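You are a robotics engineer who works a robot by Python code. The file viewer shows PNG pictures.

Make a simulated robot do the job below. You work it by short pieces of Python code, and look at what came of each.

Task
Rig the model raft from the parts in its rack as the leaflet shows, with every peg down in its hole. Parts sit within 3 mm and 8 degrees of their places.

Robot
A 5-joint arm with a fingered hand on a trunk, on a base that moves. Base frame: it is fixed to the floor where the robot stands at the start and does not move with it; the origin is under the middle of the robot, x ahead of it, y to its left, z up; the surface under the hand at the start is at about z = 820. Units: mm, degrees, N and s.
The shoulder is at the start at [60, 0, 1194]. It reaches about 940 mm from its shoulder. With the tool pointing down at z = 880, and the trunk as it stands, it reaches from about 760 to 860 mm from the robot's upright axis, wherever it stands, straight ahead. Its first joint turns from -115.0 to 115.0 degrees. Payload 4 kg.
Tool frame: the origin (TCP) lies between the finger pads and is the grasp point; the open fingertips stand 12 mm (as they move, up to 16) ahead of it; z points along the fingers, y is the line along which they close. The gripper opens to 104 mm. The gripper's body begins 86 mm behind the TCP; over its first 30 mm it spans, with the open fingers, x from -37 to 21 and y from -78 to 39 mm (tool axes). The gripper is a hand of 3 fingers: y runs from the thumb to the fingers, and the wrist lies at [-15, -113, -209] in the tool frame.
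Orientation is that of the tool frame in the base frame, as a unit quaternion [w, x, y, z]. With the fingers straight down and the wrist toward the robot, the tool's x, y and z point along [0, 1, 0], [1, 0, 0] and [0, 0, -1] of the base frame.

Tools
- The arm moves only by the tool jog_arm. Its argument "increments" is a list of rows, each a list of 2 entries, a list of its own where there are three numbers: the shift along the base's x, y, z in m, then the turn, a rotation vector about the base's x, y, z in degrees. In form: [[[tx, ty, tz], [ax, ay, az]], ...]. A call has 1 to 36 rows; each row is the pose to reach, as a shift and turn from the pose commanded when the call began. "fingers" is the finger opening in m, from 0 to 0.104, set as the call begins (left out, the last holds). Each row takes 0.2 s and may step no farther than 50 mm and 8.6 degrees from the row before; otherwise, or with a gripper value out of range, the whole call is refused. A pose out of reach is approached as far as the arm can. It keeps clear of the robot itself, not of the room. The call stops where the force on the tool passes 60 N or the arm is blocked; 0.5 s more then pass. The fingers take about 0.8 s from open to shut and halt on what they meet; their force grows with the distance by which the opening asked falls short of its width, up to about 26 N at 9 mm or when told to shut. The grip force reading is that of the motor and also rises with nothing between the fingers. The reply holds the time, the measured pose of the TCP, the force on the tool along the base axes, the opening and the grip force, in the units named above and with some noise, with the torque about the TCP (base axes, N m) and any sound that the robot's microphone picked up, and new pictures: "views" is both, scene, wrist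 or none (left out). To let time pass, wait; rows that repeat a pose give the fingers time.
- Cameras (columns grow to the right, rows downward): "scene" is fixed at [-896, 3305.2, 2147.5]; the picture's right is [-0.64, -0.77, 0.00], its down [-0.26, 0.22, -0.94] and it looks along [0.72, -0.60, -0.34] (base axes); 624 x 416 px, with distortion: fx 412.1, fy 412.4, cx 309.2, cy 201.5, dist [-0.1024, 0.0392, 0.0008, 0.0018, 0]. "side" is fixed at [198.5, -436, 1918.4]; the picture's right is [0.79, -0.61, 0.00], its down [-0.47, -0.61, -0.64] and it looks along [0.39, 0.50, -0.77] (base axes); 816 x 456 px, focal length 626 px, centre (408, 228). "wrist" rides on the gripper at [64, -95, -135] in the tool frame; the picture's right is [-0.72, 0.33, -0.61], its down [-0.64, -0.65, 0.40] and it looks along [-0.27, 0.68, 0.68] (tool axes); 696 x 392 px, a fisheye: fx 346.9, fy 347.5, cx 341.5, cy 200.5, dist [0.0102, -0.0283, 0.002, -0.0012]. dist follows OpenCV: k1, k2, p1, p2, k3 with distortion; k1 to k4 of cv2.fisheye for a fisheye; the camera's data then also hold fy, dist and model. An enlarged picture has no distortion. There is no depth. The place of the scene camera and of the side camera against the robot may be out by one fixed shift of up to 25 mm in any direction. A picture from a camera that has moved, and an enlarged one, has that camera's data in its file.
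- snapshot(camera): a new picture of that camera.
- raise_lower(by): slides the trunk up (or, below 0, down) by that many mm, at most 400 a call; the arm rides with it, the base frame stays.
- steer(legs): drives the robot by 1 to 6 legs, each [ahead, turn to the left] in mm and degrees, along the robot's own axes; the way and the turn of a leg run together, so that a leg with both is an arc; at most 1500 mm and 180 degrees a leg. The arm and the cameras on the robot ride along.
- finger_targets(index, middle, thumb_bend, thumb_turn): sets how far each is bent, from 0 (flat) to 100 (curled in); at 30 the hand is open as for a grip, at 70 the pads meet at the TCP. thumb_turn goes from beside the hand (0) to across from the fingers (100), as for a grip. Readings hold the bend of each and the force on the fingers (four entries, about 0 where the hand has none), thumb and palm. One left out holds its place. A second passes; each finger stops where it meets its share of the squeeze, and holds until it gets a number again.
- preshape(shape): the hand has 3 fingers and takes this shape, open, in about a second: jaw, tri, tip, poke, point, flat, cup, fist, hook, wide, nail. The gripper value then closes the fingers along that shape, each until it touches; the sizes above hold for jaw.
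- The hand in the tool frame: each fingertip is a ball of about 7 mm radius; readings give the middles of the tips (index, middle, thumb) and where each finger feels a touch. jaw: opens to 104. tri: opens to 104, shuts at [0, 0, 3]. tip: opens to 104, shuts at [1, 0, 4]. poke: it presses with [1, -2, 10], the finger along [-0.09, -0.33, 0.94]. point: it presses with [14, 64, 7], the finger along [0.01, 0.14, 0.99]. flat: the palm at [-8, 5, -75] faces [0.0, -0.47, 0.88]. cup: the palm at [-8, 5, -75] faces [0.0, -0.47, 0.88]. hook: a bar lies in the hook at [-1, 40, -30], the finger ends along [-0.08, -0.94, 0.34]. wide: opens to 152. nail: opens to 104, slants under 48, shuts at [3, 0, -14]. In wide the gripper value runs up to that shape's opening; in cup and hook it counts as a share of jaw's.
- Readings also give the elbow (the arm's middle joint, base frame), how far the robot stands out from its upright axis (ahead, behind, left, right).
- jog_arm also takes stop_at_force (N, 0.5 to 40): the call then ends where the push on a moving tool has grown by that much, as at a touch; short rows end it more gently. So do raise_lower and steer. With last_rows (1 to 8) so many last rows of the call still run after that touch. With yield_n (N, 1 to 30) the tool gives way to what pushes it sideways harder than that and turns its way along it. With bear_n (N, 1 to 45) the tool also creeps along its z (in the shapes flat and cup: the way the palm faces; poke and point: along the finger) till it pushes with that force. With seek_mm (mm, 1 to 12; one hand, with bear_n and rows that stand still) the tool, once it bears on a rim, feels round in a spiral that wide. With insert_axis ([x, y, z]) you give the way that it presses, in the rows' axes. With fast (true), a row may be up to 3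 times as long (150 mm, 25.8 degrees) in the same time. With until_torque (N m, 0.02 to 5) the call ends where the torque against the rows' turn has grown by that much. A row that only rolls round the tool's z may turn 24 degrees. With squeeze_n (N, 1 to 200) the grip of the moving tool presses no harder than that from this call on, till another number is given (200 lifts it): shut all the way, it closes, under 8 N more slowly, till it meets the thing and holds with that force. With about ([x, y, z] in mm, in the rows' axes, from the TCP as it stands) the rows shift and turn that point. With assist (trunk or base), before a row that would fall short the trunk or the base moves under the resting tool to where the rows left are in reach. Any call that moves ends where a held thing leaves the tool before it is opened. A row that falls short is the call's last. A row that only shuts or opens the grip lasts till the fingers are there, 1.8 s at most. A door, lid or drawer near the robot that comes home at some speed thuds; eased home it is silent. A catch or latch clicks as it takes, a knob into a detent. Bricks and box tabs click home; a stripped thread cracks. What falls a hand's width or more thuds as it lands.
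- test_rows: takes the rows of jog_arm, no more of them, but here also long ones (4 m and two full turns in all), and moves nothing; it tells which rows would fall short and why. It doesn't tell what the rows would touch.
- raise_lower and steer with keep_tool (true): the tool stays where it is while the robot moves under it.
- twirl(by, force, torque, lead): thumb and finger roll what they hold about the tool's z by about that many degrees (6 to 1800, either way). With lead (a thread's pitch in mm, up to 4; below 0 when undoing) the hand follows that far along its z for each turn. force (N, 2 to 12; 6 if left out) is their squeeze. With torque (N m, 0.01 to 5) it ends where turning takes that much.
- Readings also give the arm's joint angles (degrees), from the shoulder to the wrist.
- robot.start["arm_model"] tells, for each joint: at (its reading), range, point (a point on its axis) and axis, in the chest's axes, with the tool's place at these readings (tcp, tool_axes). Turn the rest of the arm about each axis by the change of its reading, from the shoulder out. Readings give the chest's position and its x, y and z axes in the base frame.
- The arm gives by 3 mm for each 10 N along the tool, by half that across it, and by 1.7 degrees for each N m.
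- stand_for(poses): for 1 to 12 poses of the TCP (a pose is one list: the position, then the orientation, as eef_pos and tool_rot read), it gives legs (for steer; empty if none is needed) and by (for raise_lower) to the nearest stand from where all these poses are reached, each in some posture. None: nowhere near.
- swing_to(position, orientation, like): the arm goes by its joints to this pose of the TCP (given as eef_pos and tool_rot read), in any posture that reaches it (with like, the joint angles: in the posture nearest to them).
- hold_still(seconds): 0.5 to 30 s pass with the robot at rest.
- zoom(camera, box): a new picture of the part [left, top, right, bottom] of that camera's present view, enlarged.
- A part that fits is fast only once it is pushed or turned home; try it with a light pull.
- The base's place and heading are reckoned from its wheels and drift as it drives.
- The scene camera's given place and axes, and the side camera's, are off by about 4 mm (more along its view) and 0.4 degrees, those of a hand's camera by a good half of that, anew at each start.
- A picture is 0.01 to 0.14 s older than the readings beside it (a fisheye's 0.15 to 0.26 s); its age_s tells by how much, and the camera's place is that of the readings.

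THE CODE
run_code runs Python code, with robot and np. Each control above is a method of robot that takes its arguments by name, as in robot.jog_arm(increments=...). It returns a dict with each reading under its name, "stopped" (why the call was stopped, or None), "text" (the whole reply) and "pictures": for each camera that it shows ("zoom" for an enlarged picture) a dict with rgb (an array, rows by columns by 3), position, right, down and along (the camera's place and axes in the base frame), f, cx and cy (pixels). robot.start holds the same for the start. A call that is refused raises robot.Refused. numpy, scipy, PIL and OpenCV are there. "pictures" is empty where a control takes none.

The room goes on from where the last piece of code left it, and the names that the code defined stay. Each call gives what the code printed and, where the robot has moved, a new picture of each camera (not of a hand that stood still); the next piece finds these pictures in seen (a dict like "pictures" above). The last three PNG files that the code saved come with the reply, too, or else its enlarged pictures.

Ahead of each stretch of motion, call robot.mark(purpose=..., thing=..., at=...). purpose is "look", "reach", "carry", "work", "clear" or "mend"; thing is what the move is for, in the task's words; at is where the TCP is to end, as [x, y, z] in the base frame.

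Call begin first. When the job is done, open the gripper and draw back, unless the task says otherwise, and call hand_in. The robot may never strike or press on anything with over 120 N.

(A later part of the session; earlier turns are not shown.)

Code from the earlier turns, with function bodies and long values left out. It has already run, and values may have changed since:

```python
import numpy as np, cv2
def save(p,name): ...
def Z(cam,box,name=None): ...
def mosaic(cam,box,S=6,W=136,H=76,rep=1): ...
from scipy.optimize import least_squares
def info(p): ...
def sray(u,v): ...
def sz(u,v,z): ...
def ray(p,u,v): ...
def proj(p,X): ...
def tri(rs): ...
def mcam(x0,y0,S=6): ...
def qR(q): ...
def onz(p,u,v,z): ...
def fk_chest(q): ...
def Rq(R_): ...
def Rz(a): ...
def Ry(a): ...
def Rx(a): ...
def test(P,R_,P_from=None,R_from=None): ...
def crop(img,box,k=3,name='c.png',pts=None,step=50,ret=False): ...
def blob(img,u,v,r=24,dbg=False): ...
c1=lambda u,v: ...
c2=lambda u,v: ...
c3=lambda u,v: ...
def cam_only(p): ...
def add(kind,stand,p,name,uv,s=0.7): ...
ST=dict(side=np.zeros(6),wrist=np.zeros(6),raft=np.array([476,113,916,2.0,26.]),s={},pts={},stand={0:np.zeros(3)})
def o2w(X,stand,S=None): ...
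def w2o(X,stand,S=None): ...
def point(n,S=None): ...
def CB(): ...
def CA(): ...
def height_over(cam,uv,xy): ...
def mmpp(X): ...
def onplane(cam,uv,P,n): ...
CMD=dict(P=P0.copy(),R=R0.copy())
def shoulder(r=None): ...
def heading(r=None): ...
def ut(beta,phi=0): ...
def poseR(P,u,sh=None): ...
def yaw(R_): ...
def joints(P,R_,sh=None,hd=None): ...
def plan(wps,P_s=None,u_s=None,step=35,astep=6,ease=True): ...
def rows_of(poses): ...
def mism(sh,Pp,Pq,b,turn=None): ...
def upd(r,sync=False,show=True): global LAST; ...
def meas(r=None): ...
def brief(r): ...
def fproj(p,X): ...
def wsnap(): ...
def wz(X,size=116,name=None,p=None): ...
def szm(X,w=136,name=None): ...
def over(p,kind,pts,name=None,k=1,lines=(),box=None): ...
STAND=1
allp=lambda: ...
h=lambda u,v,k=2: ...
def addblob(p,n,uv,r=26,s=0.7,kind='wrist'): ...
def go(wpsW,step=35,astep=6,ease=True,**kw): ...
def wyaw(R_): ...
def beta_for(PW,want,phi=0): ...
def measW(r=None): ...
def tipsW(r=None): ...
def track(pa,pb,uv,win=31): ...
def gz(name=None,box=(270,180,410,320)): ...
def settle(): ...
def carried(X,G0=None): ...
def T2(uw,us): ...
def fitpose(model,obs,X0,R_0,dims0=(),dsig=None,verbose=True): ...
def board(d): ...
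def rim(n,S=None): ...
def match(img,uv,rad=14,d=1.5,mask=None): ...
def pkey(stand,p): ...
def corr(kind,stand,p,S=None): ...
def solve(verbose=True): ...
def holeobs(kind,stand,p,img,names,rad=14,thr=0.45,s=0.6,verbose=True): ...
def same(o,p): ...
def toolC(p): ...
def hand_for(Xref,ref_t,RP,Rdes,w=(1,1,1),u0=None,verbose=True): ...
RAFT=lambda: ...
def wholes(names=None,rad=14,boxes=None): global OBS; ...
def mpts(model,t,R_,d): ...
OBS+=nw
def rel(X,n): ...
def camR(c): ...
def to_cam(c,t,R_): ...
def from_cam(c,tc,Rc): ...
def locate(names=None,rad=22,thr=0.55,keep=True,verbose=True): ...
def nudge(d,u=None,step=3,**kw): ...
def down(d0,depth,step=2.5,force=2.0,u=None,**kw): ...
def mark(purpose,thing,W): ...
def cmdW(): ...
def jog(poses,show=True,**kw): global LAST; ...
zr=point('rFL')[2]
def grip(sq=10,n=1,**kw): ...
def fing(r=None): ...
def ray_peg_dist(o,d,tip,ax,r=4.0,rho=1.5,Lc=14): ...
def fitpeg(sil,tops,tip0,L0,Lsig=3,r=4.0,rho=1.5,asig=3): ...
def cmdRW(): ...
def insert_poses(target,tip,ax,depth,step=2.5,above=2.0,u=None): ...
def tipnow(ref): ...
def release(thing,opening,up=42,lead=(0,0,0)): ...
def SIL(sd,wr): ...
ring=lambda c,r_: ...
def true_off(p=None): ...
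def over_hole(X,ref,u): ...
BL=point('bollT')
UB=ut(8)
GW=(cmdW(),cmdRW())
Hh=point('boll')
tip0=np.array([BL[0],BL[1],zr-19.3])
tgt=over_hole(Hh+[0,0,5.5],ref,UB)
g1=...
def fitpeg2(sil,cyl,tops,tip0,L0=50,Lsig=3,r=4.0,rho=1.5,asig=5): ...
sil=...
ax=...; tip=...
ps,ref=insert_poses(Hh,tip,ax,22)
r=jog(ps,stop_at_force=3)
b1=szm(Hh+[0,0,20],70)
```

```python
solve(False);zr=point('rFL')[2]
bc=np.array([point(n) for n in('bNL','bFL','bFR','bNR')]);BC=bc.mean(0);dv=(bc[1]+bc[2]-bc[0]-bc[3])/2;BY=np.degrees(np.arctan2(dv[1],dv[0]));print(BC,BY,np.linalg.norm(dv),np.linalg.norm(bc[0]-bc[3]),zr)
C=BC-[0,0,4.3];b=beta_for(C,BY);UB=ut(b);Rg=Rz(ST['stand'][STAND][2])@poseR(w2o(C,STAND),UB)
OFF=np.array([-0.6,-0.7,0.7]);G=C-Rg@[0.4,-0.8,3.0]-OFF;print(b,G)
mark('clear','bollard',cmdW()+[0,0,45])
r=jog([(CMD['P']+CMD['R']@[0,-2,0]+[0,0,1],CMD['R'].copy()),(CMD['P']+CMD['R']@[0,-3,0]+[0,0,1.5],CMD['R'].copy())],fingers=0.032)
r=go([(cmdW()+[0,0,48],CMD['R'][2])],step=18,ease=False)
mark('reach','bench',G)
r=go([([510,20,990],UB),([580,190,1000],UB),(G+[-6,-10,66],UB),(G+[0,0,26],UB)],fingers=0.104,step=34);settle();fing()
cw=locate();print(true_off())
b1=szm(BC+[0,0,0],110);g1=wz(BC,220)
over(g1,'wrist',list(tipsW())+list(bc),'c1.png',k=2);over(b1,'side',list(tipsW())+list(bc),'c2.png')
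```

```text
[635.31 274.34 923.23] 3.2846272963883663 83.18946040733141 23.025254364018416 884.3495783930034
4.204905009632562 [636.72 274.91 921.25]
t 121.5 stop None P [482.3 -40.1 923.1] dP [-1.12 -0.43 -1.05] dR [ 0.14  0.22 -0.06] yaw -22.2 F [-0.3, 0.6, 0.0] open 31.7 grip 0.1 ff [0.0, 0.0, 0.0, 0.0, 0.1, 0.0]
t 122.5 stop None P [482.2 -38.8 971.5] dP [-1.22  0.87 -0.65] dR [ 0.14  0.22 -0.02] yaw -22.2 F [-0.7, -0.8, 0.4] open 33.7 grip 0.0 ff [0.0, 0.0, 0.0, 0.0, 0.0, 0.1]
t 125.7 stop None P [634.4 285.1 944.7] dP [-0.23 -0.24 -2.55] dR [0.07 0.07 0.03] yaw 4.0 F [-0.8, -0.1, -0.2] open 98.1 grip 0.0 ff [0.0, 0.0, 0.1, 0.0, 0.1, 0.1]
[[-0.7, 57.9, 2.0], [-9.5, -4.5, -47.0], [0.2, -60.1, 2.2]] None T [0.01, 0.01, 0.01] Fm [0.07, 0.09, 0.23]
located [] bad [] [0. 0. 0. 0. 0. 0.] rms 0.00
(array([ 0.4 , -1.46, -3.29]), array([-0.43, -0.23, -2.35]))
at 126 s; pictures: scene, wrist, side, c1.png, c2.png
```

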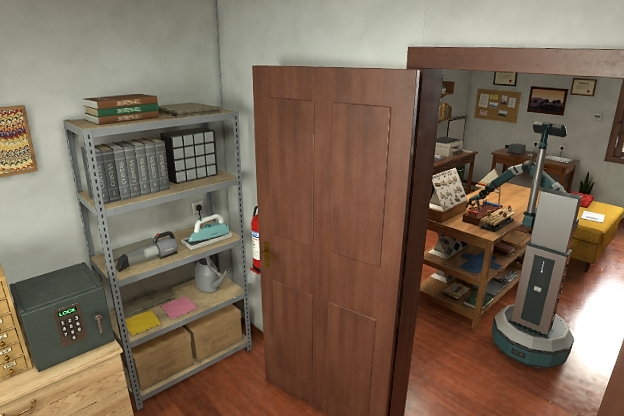

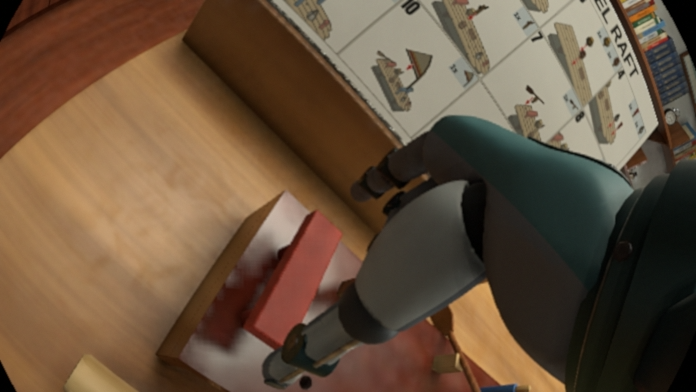

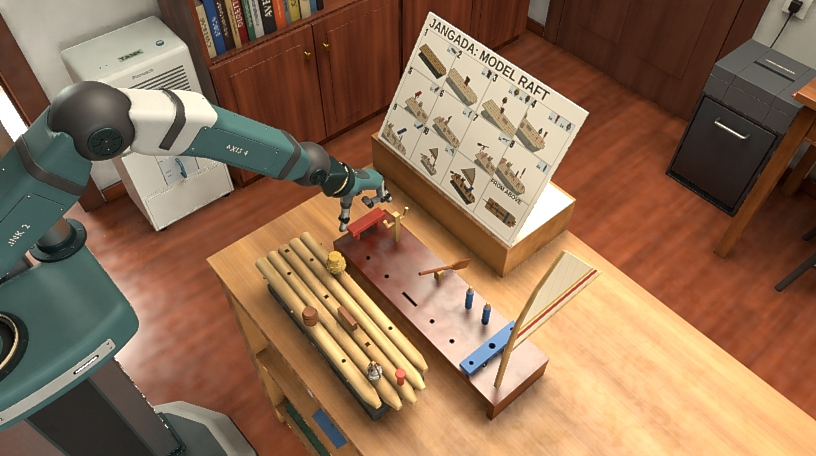

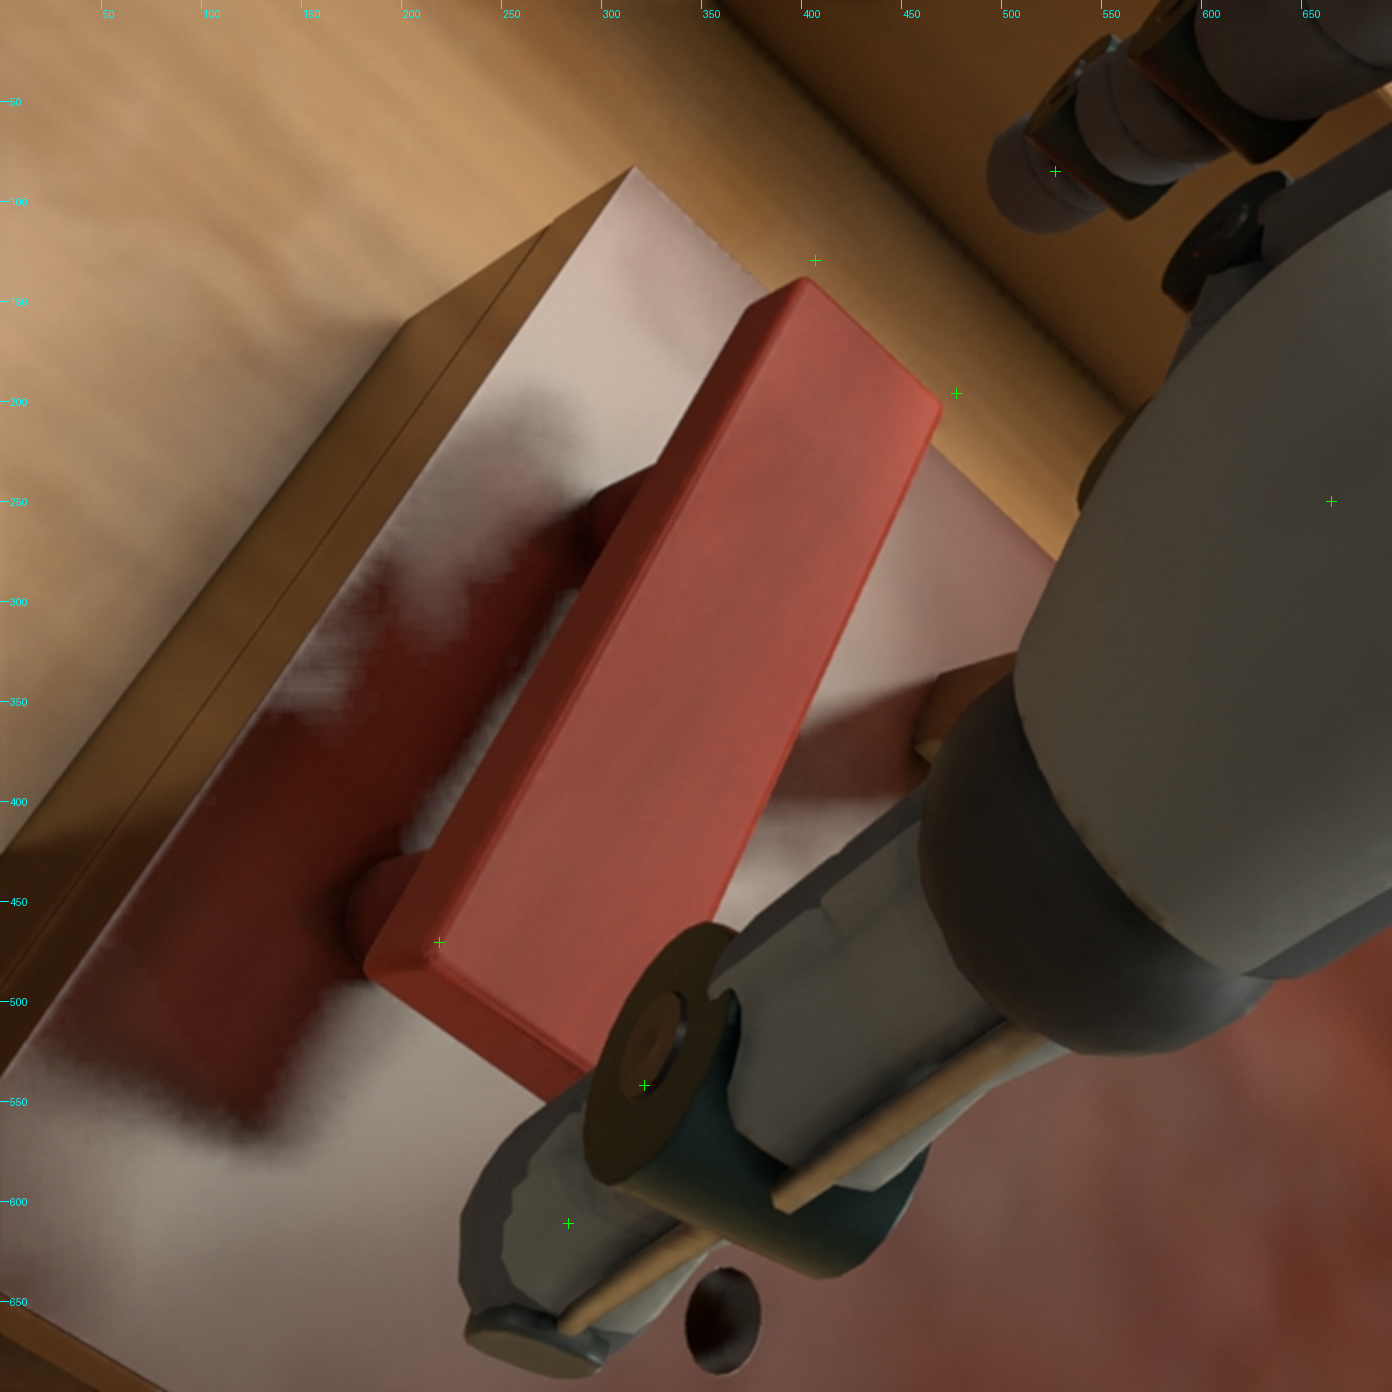

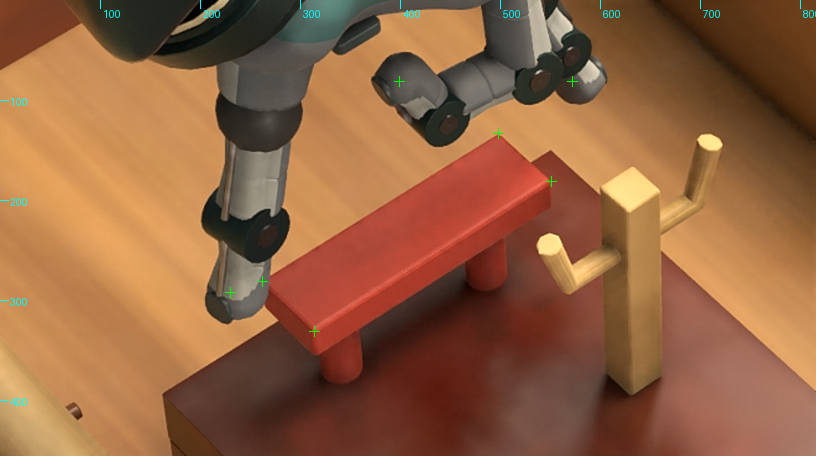

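```python
def locate_pts(p,pts,s=1.5):
    key=pkey(STAND,p);old=[o for o in OBS if o[0]=='wrist' and pkey(o[1],o[2])==key]
    def res(e):
        ST['pose'][key]=e;c=corr('wrist',STAND,p)
        return np.r_[np.concatenate([(proj(c,point(n) if isinstance(n,str) else n)-uv)/s for n,uv in pts]+[(proj(corr('wrist',STAND,o[2]),point(o[3]))-o[4:6])/o[6] for o in old]),e/[.8,.8,.8,.15,.15,.15]]
    sol=least_squares(res,np.zeros(6));r_=res(sol.x);print('corr',sol.x,'rms %.2f'%np.sqrt(np.mean(r_**2)));return corr('wrist',STAND,p)
cw=locate_pts(g1,[('bFL',h(805,274)),('bFR',h(945,405)),('bNL',h(428,957)),('rFL',h(634,165))]);print(true_off(g1))
```

```text
corr [ 0.83  0.29  0.64 -0.07 -0.17 -0.05] rms 0.84
(array([ 1.23, -1.17, -2.66]), array([-0.43, -0.23, -2.35]))
at 126 s; pictures: none, as the robot has not moved
```

```python
OFF=np.array([0.4,-0.8,-2.3]);G=C-Rg@[0.2,-0.8,3.0]-OFF
r=go([(G,UB)],step=9,ease=False,stop_at_force=3)
r=grip(10);fing();print(tipsW()-BC)
b1=szm(BC,90,'c2.png');g0=wz(BC,220,'c1.png')
```

```text
t 127.6 stop None P [634.3 285.4 923.4] dP [ 0.68 -0.23 -0.83] dR [ 0.15  0.14 -0.16] yaw 3.8 F [0.1, 0.1, -0.4] open 98.1 grip 0.1 ff [0.0, 0.0, 0.1, 0.0, 0.0, 0.0]
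t 129.1 stop None P [634.4 285.4 923.4] dP [ 0.78 -0.23 -0.83] dR [ 0.15  0.14 -0.16] yaw 3.8 F [0.5, -0.1, 0.0] open 80.2 grip 10.3 ff [9.6, 0.0, 0.1, 0.0, 9.5, 0.0]
[[0.2, 44.4, 4.1], [-9.2, -3.8, -51.6], [-0.1, -49.8, 2.9]] [[1.2, 39.2, 4.7], None, [0.8, -44.0, 0.9]] T [0.02, 0.01, 0.0] Fm [-0.07, -0.06, -0.07]
[[ 45.5    3.02  -4.04]
 [ -2.19  -5.1   52.3 ]
 [-48.53  -2.45  -2.6 ]]
at 129 s; pictures: scene, wrist, side, c2.png, c1.png
```

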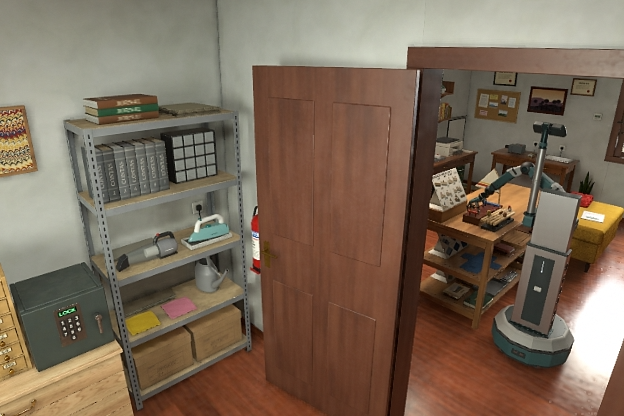

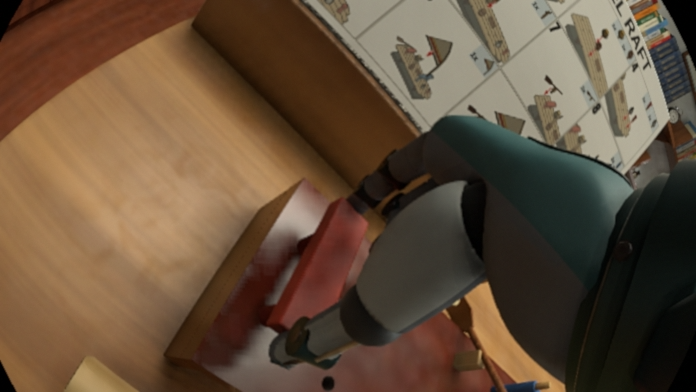

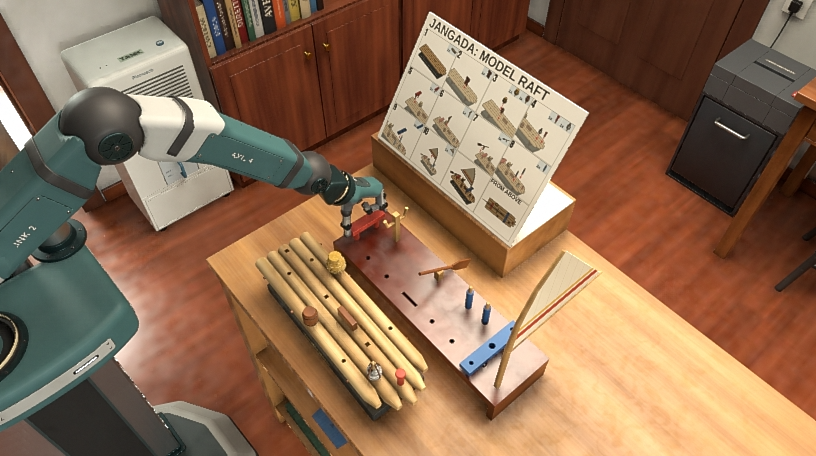

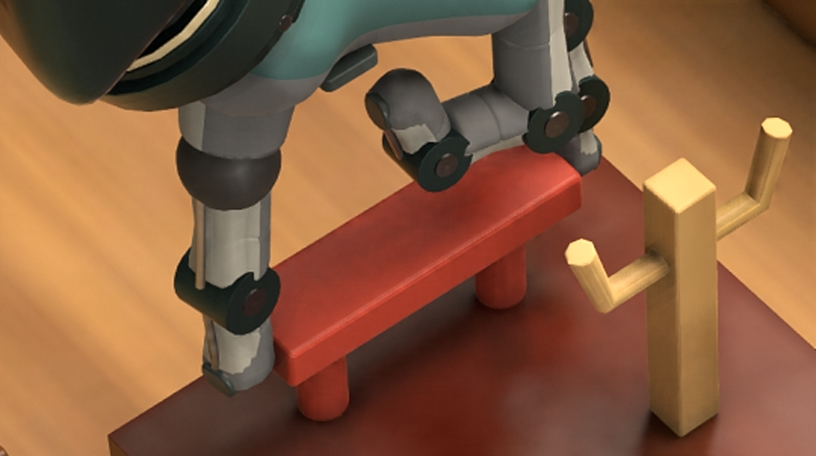

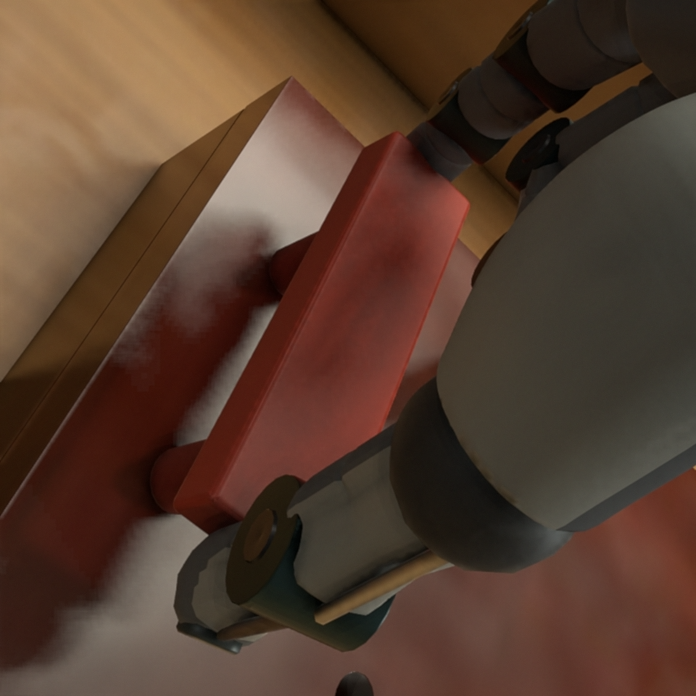

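```python
GW=(cmdW(),cmdRW());Hh=(point('benchF')+point('benchN'))/2
ref=GW[1].T@(np.array([BC[0],BC[1],zr-19.3])-GW[0]);RP=GW[1].T@Rz(BY)
tgt,uh=hand_for(Hh+[0,0,5.5],ref,RP,RAFT(),w=(1,1,2))
mark('carry','bench',tgt-[0,0,25])
r=go([(cmdW()+[0,0,24],UB)],step=8,ease=False,stop_at_force=4)
if not r['stopped']:
    r=go([(cmdW()+[-8,0,26],UB),([555,272,983],uh),(tgt+[6,0,9],uh),(tgt,uh)],step=28);fing();settle()
    cw=locate()
    g1=wz(Hh+[0,0,25],190);b1=szm(Hh+[0,0,30],90)
    over(g1,'wrist',[],'c1.png',k=2,lines=[rim('benchF'),rim('benchN')]);over(b1,'side',[],'c2.png',k=2,lines=[rim('benchF'),rim('benchN')])
```

```text
hand [471.25 265.6  972.91] u [-0.08 -0.   -1.  ] left [-0.13  0.01 -0.02]
t 130.4 stop None P [634.1 286.  945.9] dP [ 0.48  0.37 -2.33] dR [ 0.23  0.07 -0.16] yaw 3.8 F [0.1, 0.0, -0.1] open 79.0 grip 10.3 ff [9.2, 0.0, 0.0, 0.1, 9.2, 0.0]
t 132.8 stop None P [468.4 273.  972.9] dP [-0.88 -1.28 -0.01] dR [ 0.11  0.4  -0.15] yaw 2.2 F [0.0, -0.5, -0.3] open 78.9 grip 10.5 ff [9.2, 0.0, 0.0, 0.0, 9.1, 0.0]
[[0.2, 44.4, 4.1], [-9.4, -2.6, -57.8], [-0.1, -49.8, 2.9]] [[-0.1, 39.4, 4.2], None, [0.5, -44.6, 0.9]] T [0.03, -0.04, -0.01] Fm None
located ['oar', 'postF'] bad [] [ 0.04  0.57  0.36  0.01 -0.03 -0.03] rms 0.29
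at 133 s; pictures: scene, wrist, side, c1.png, c2.png
```

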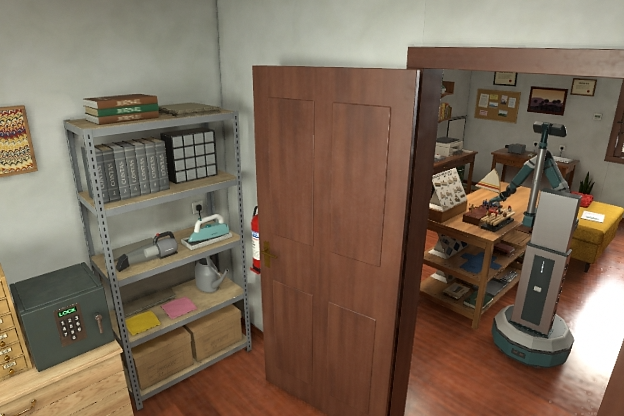

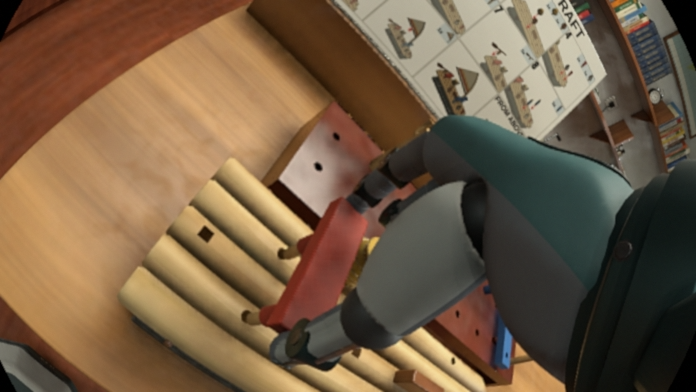

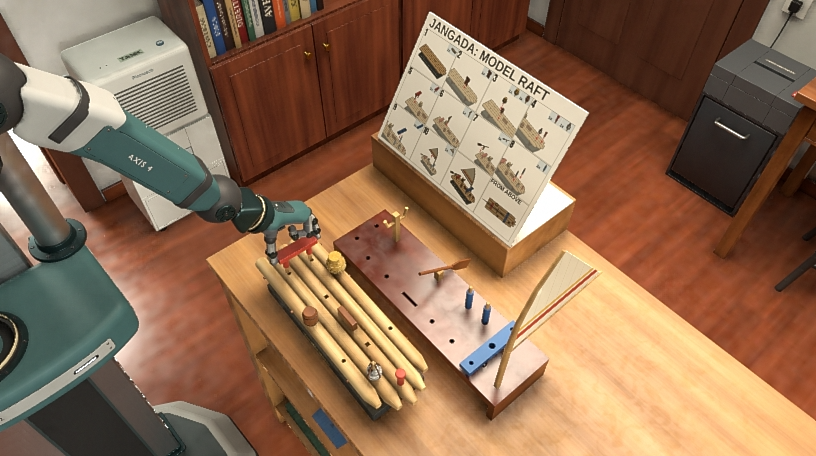

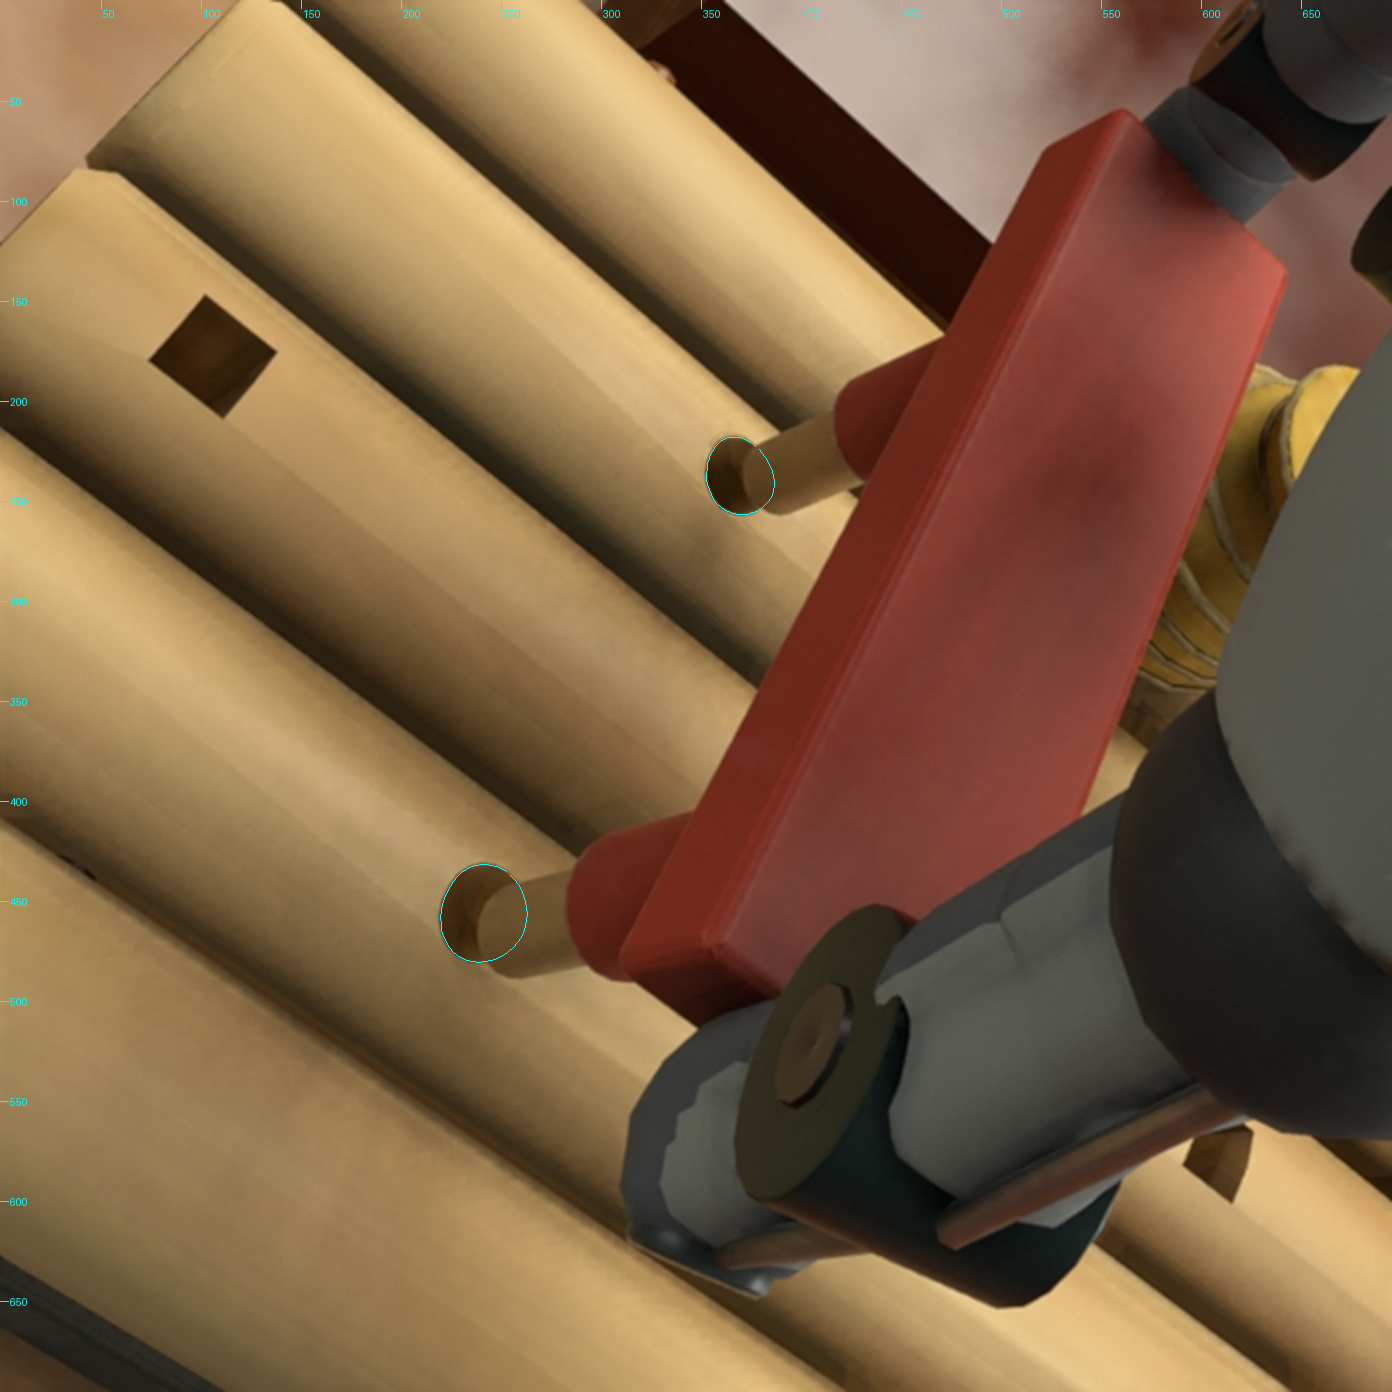

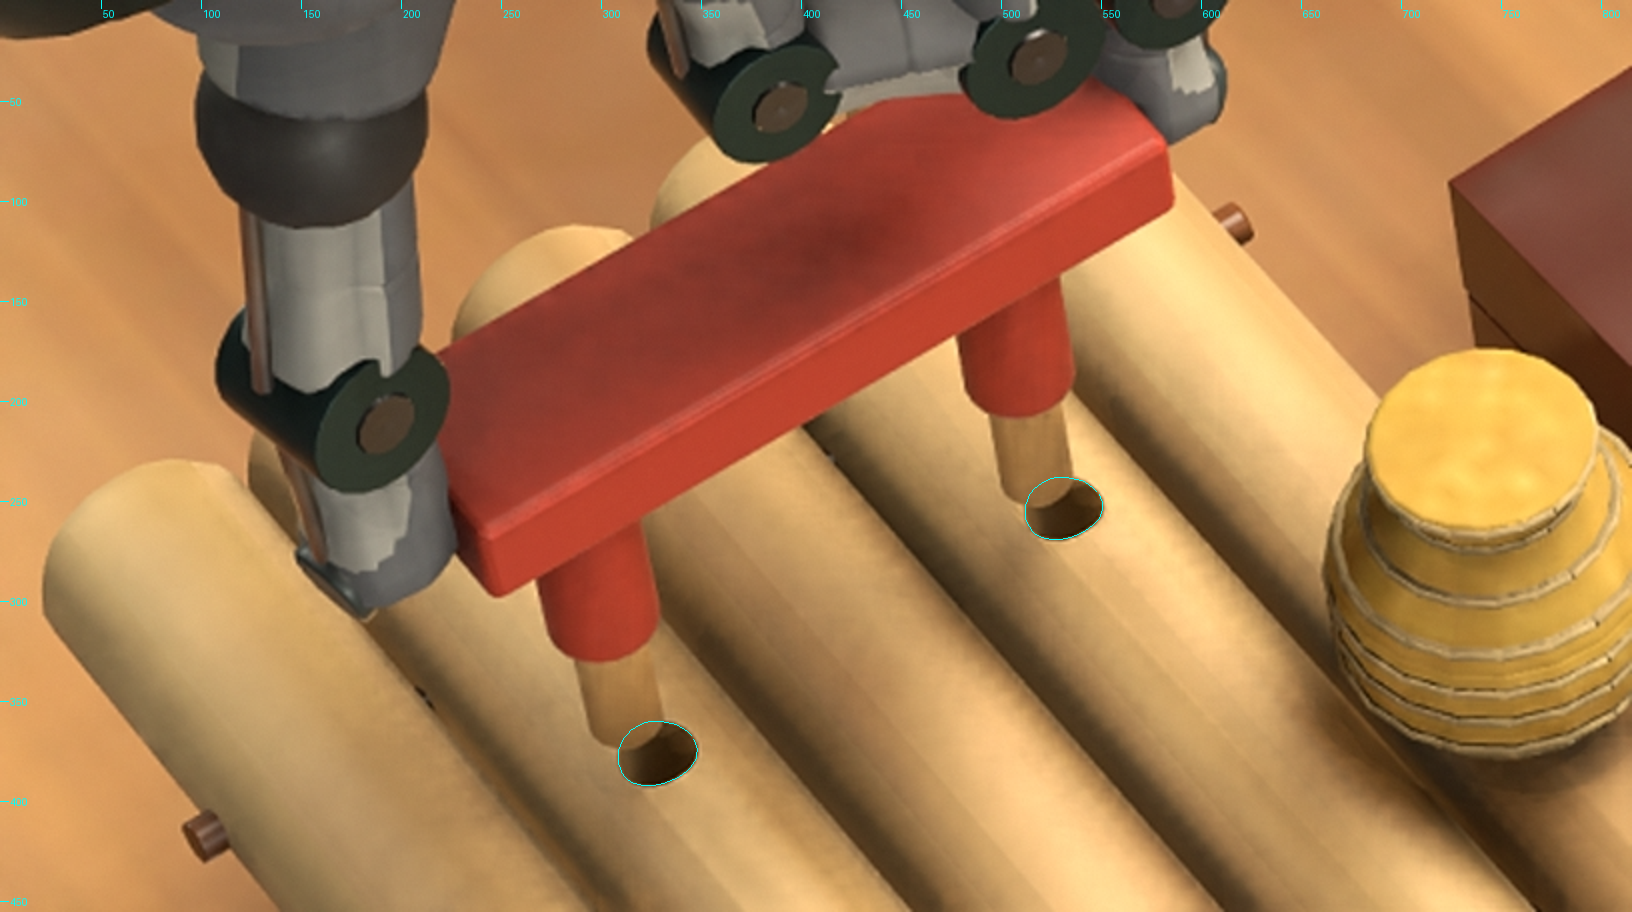

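```python
cw=corr('wrist',STAND,g1);cs=corr('side',0,b1)
tN,aN,_=fitpeg2(SIL([(577,665),(589,725),(603,744),(626,750),(650,741),(663,718),(654,660)],[(565,870),(510,883),(486,899),(477,930),(490,966),(520,979),(585,966)]),[(6,.3,SIL([(538,585),(548,630),(641,525),(659,605)],[(690,811),(615,830)]))],[],point('benchN')+[-2,0,5])
tF,aF,_=fitpeg2(SIL([(991,420),(1002,482),(1015,501),(1036,507),(1060,499),(1073,476),(1063,412)],[(830,414),(760,443),(745,457),(743,480),(757,506),(780,515),(848,488)]),[(6,.3,SIL([(958,345),(966,388),(1060,280),(1074,365)],[(940,337),(855,376)]))],[],point('benchF')+[-2,0,5])
print(rel(tN,'benchN'),rel(tF,'benchF'))
def bench(d): return dict(bNL=[-41.6,11.5,d[0]],bFL=[41.6,11.5,d[0]],bFR=[41.6,-11.5,d[0]],bNR=[-41.6,-11.5,d[0]],N=[-26,0,0],F=[26,0,0])
ob=[(c,n,proj(c,X),.6) for c in(cw,cs) for n,X in(('N',tN),('F',tF))]+[(cw,'bFL',h(1124,106),2),(cw,'bFR',h(1290,270),2),(cw,'bNL',h(706,937),2),(cs,'bNR',h(490,537),2),(cs,'bFR',h(1168,141),2)]
tb,Rb,_=fitpose(bench,ob,(tN+tF)/2,RAFT(),np.array([58.]),dsig=1)
```

```text
tip [442.28 263.42 915.65] lean deg [ 0.72 -0.67] L 50.0 radii [5.89] rms 0.73 sd [0.06 0.07 0.11] [0.23 0.35]
tip [494.32 264.81 915.03] lean deg [ 0.63 -0.56] L 50.0 radii [5.91] rms 0.97 sd [0.07 0.06 0.11] [0.26 0.3 ]
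[-2.54 -0.35  7.42] [-2.53 -0.49  6.8 ]
t [468.32 264.12 915.33] rot [0.4  0.93 1.53] dims [58.88] rms 0.64 sd [0.07 0.07 0.12 0.17 0.14 0.12]
at 133 s; pictures: none, as the robot has not moved
```

```python
RP=cmdRW().T@Rb;ref=cmdRW().T@(tb-cmdW())
_,uh=hand_for(Hh,ref,RP,RAFT(),w=(1,1,1.5))
ps,ref=insert_poses(Hh,tb,None,22,u=uh)
r=jog(ps,stop_at_force=3);print(RAFT().T@(tipnow(ref)-Hh));fing()
b1=szm(Hh+[0,0,20],90);over(b1,'side',mpts(bench,Hh-[0,0,19.5],RAFT(),[58.5])[:4],'c2.png',k=2,lines=[ring(point('benchN'),6),ring(point('benchF'),6)])
```

```text
hand [472.79 266.24 965.85] u [-0.08  0.02 -1.  ] left [ 0.22 -0.01  0.06]
t 136.5 stop stopped in row 12: the force on the tool changed by as much as was asked; the commanded pose now lies on the row's line, as far along as the tool got P [471.9 273.6 946.4] dP [ 1.09 -1.34  0.  ] dR [ 0.44  0.22 -0.32] yaw 2.2 F [-1.0, -0.4, 3.8] open 80.1 grip 9.9 ff [8.7, 0.1, 0.0, 0.0, 9.0, 0.0]
[  0.    -0.   -19.45]
[[0.2, 44.4, 4.1], [-8.7, -2.0, -58.8], [-0.1, -49.8, 2.9]] [[-0.2, 39.5, 4.9], None, [-1.0, -44.3, -0.5]] T [-0.03, 0.09, 0.0] Fm None
at 136 s; pictures: scene, wrist, side, c2.png
```

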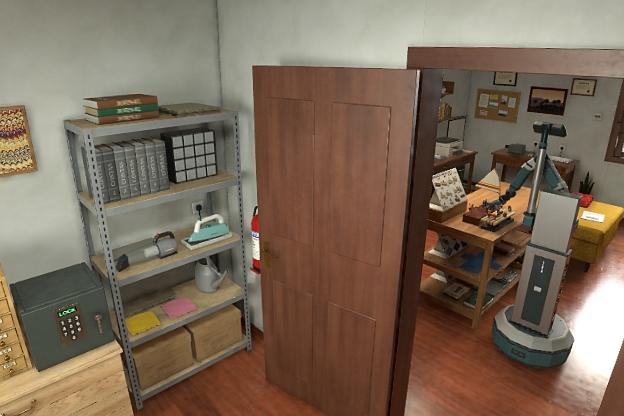

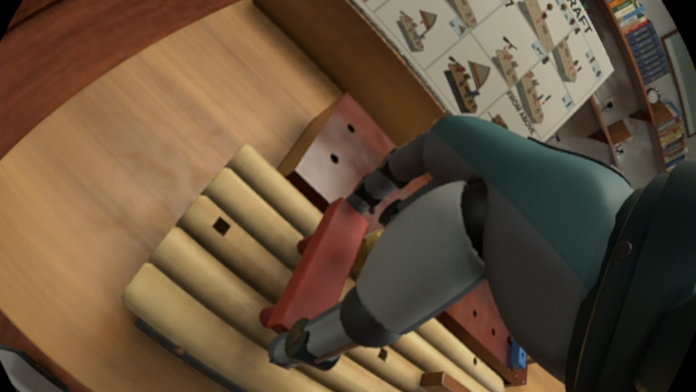

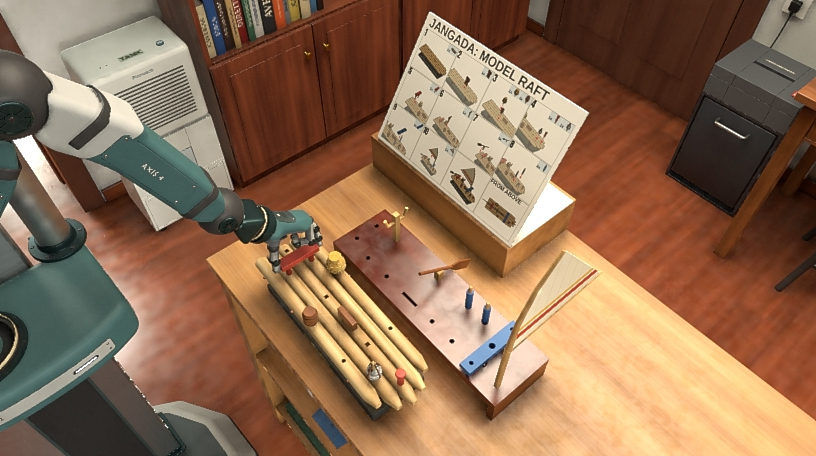

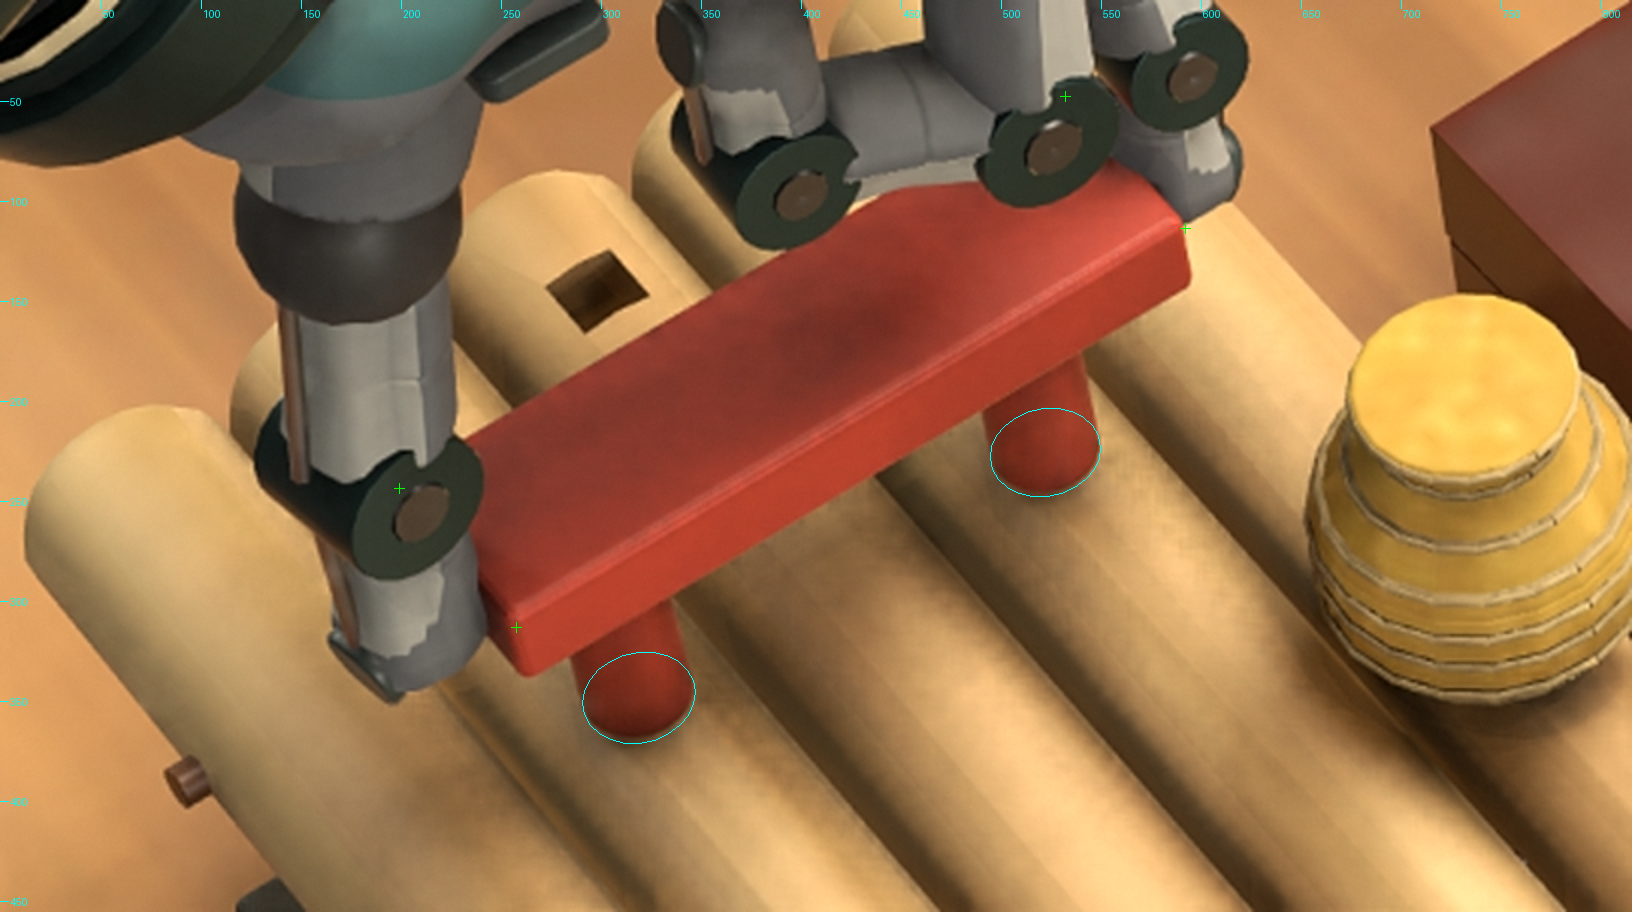

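```python
fk=np.array([point(n) for n in('fkA','fkB','fkC','fkD')]);FC=fk.mean(0);dv=point('fkF')-point('fkN');FY=np.degrees(np.arctan2(dv[1],dv[0]));print(FC,FY,np.linalg.norm(dv),point('fkN'),point('fkF'),zr)
C=np.array([*((point('fkF')+point('fkN'))/2)[:2],point('fkN')[2]-7]);b=beta_for(C,FY);UB=ut(b);Rg=Rz(ST['stand'][STAND][2])@poseR(w2o(C,STAND),UB)
OFF=np.array([0.4,-0.8,-1.0]);G=C-Rg@[0.2,-1.5,3.2]-OFF;print(b,G,joints(w2o(G,STAND),poseR(w2o(G,STAND),UB)))
release('bench',0.094)
r=go([(cmdW()+[0,0,28],CMD['R'][2])],step=14,ease=False)
mark('reach','fork post',G)
r=go([(cmdW()+[30,-6,22],UB),([610,232,1010],UB),(G+[-4,0,40],UB),(G+[0,0,24],UB)],fingers=0.080,step=30);settle();fing()
b1=szm(FC-[0,0,10],90);g1=wz(FC-[0,0,25],190)
pp=list(tipsW())+list(fk)+[point('fkN'),point('fkF'),point('fkBase')]
over(g1,'wrist',pp,'c1.png',k=2);over(b1,'side',pp,'c2.png')
```

```text
[672.81 220.92 963.89] 2.8784075042339716 55.75910334629991 [644.93 219.61 962.31] [700.62 222.41 962.45] 884.3495783930034
6.9445355010577146 [673.86 222.08 959.51] [-78.3  54.   75.4  13.1 594.9]
t 138.0 stop None P [470.2 274.3 974.2] dP [-0.61 -0.64 -1.2 ] dR [ 0.28  0.05 -0.48] yaw 2.1 F [0.1, 0.6, -0.1] open 94.0 grip 0.1 ff [0.0, 0.1, 0.1, 0.0, 0.1, 0.0]
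t 140.5 stop None P [672.6 234.1 981. ] dP [ 0.27  1.2  -2.51] dR [ 0.29  0.22 -0.1 ] yaw 3.5 F [-0.6, 0.4, -0.3] open 81.1 grip 0.1 ff [0.0, 0.0, 0.0, 0.1, 0.1, 0.1]
[[-0.6, 47.2, 4.8], [-8.3, -4.0, -46.7], [-0.3, -47.7, 2.7]] None T [-0.02, -0.02, 0.01] Fm [-0.15, 0.22, 0.18]
at 141 s; pictures: scene, wrist, side, c1.png, c2.png
```

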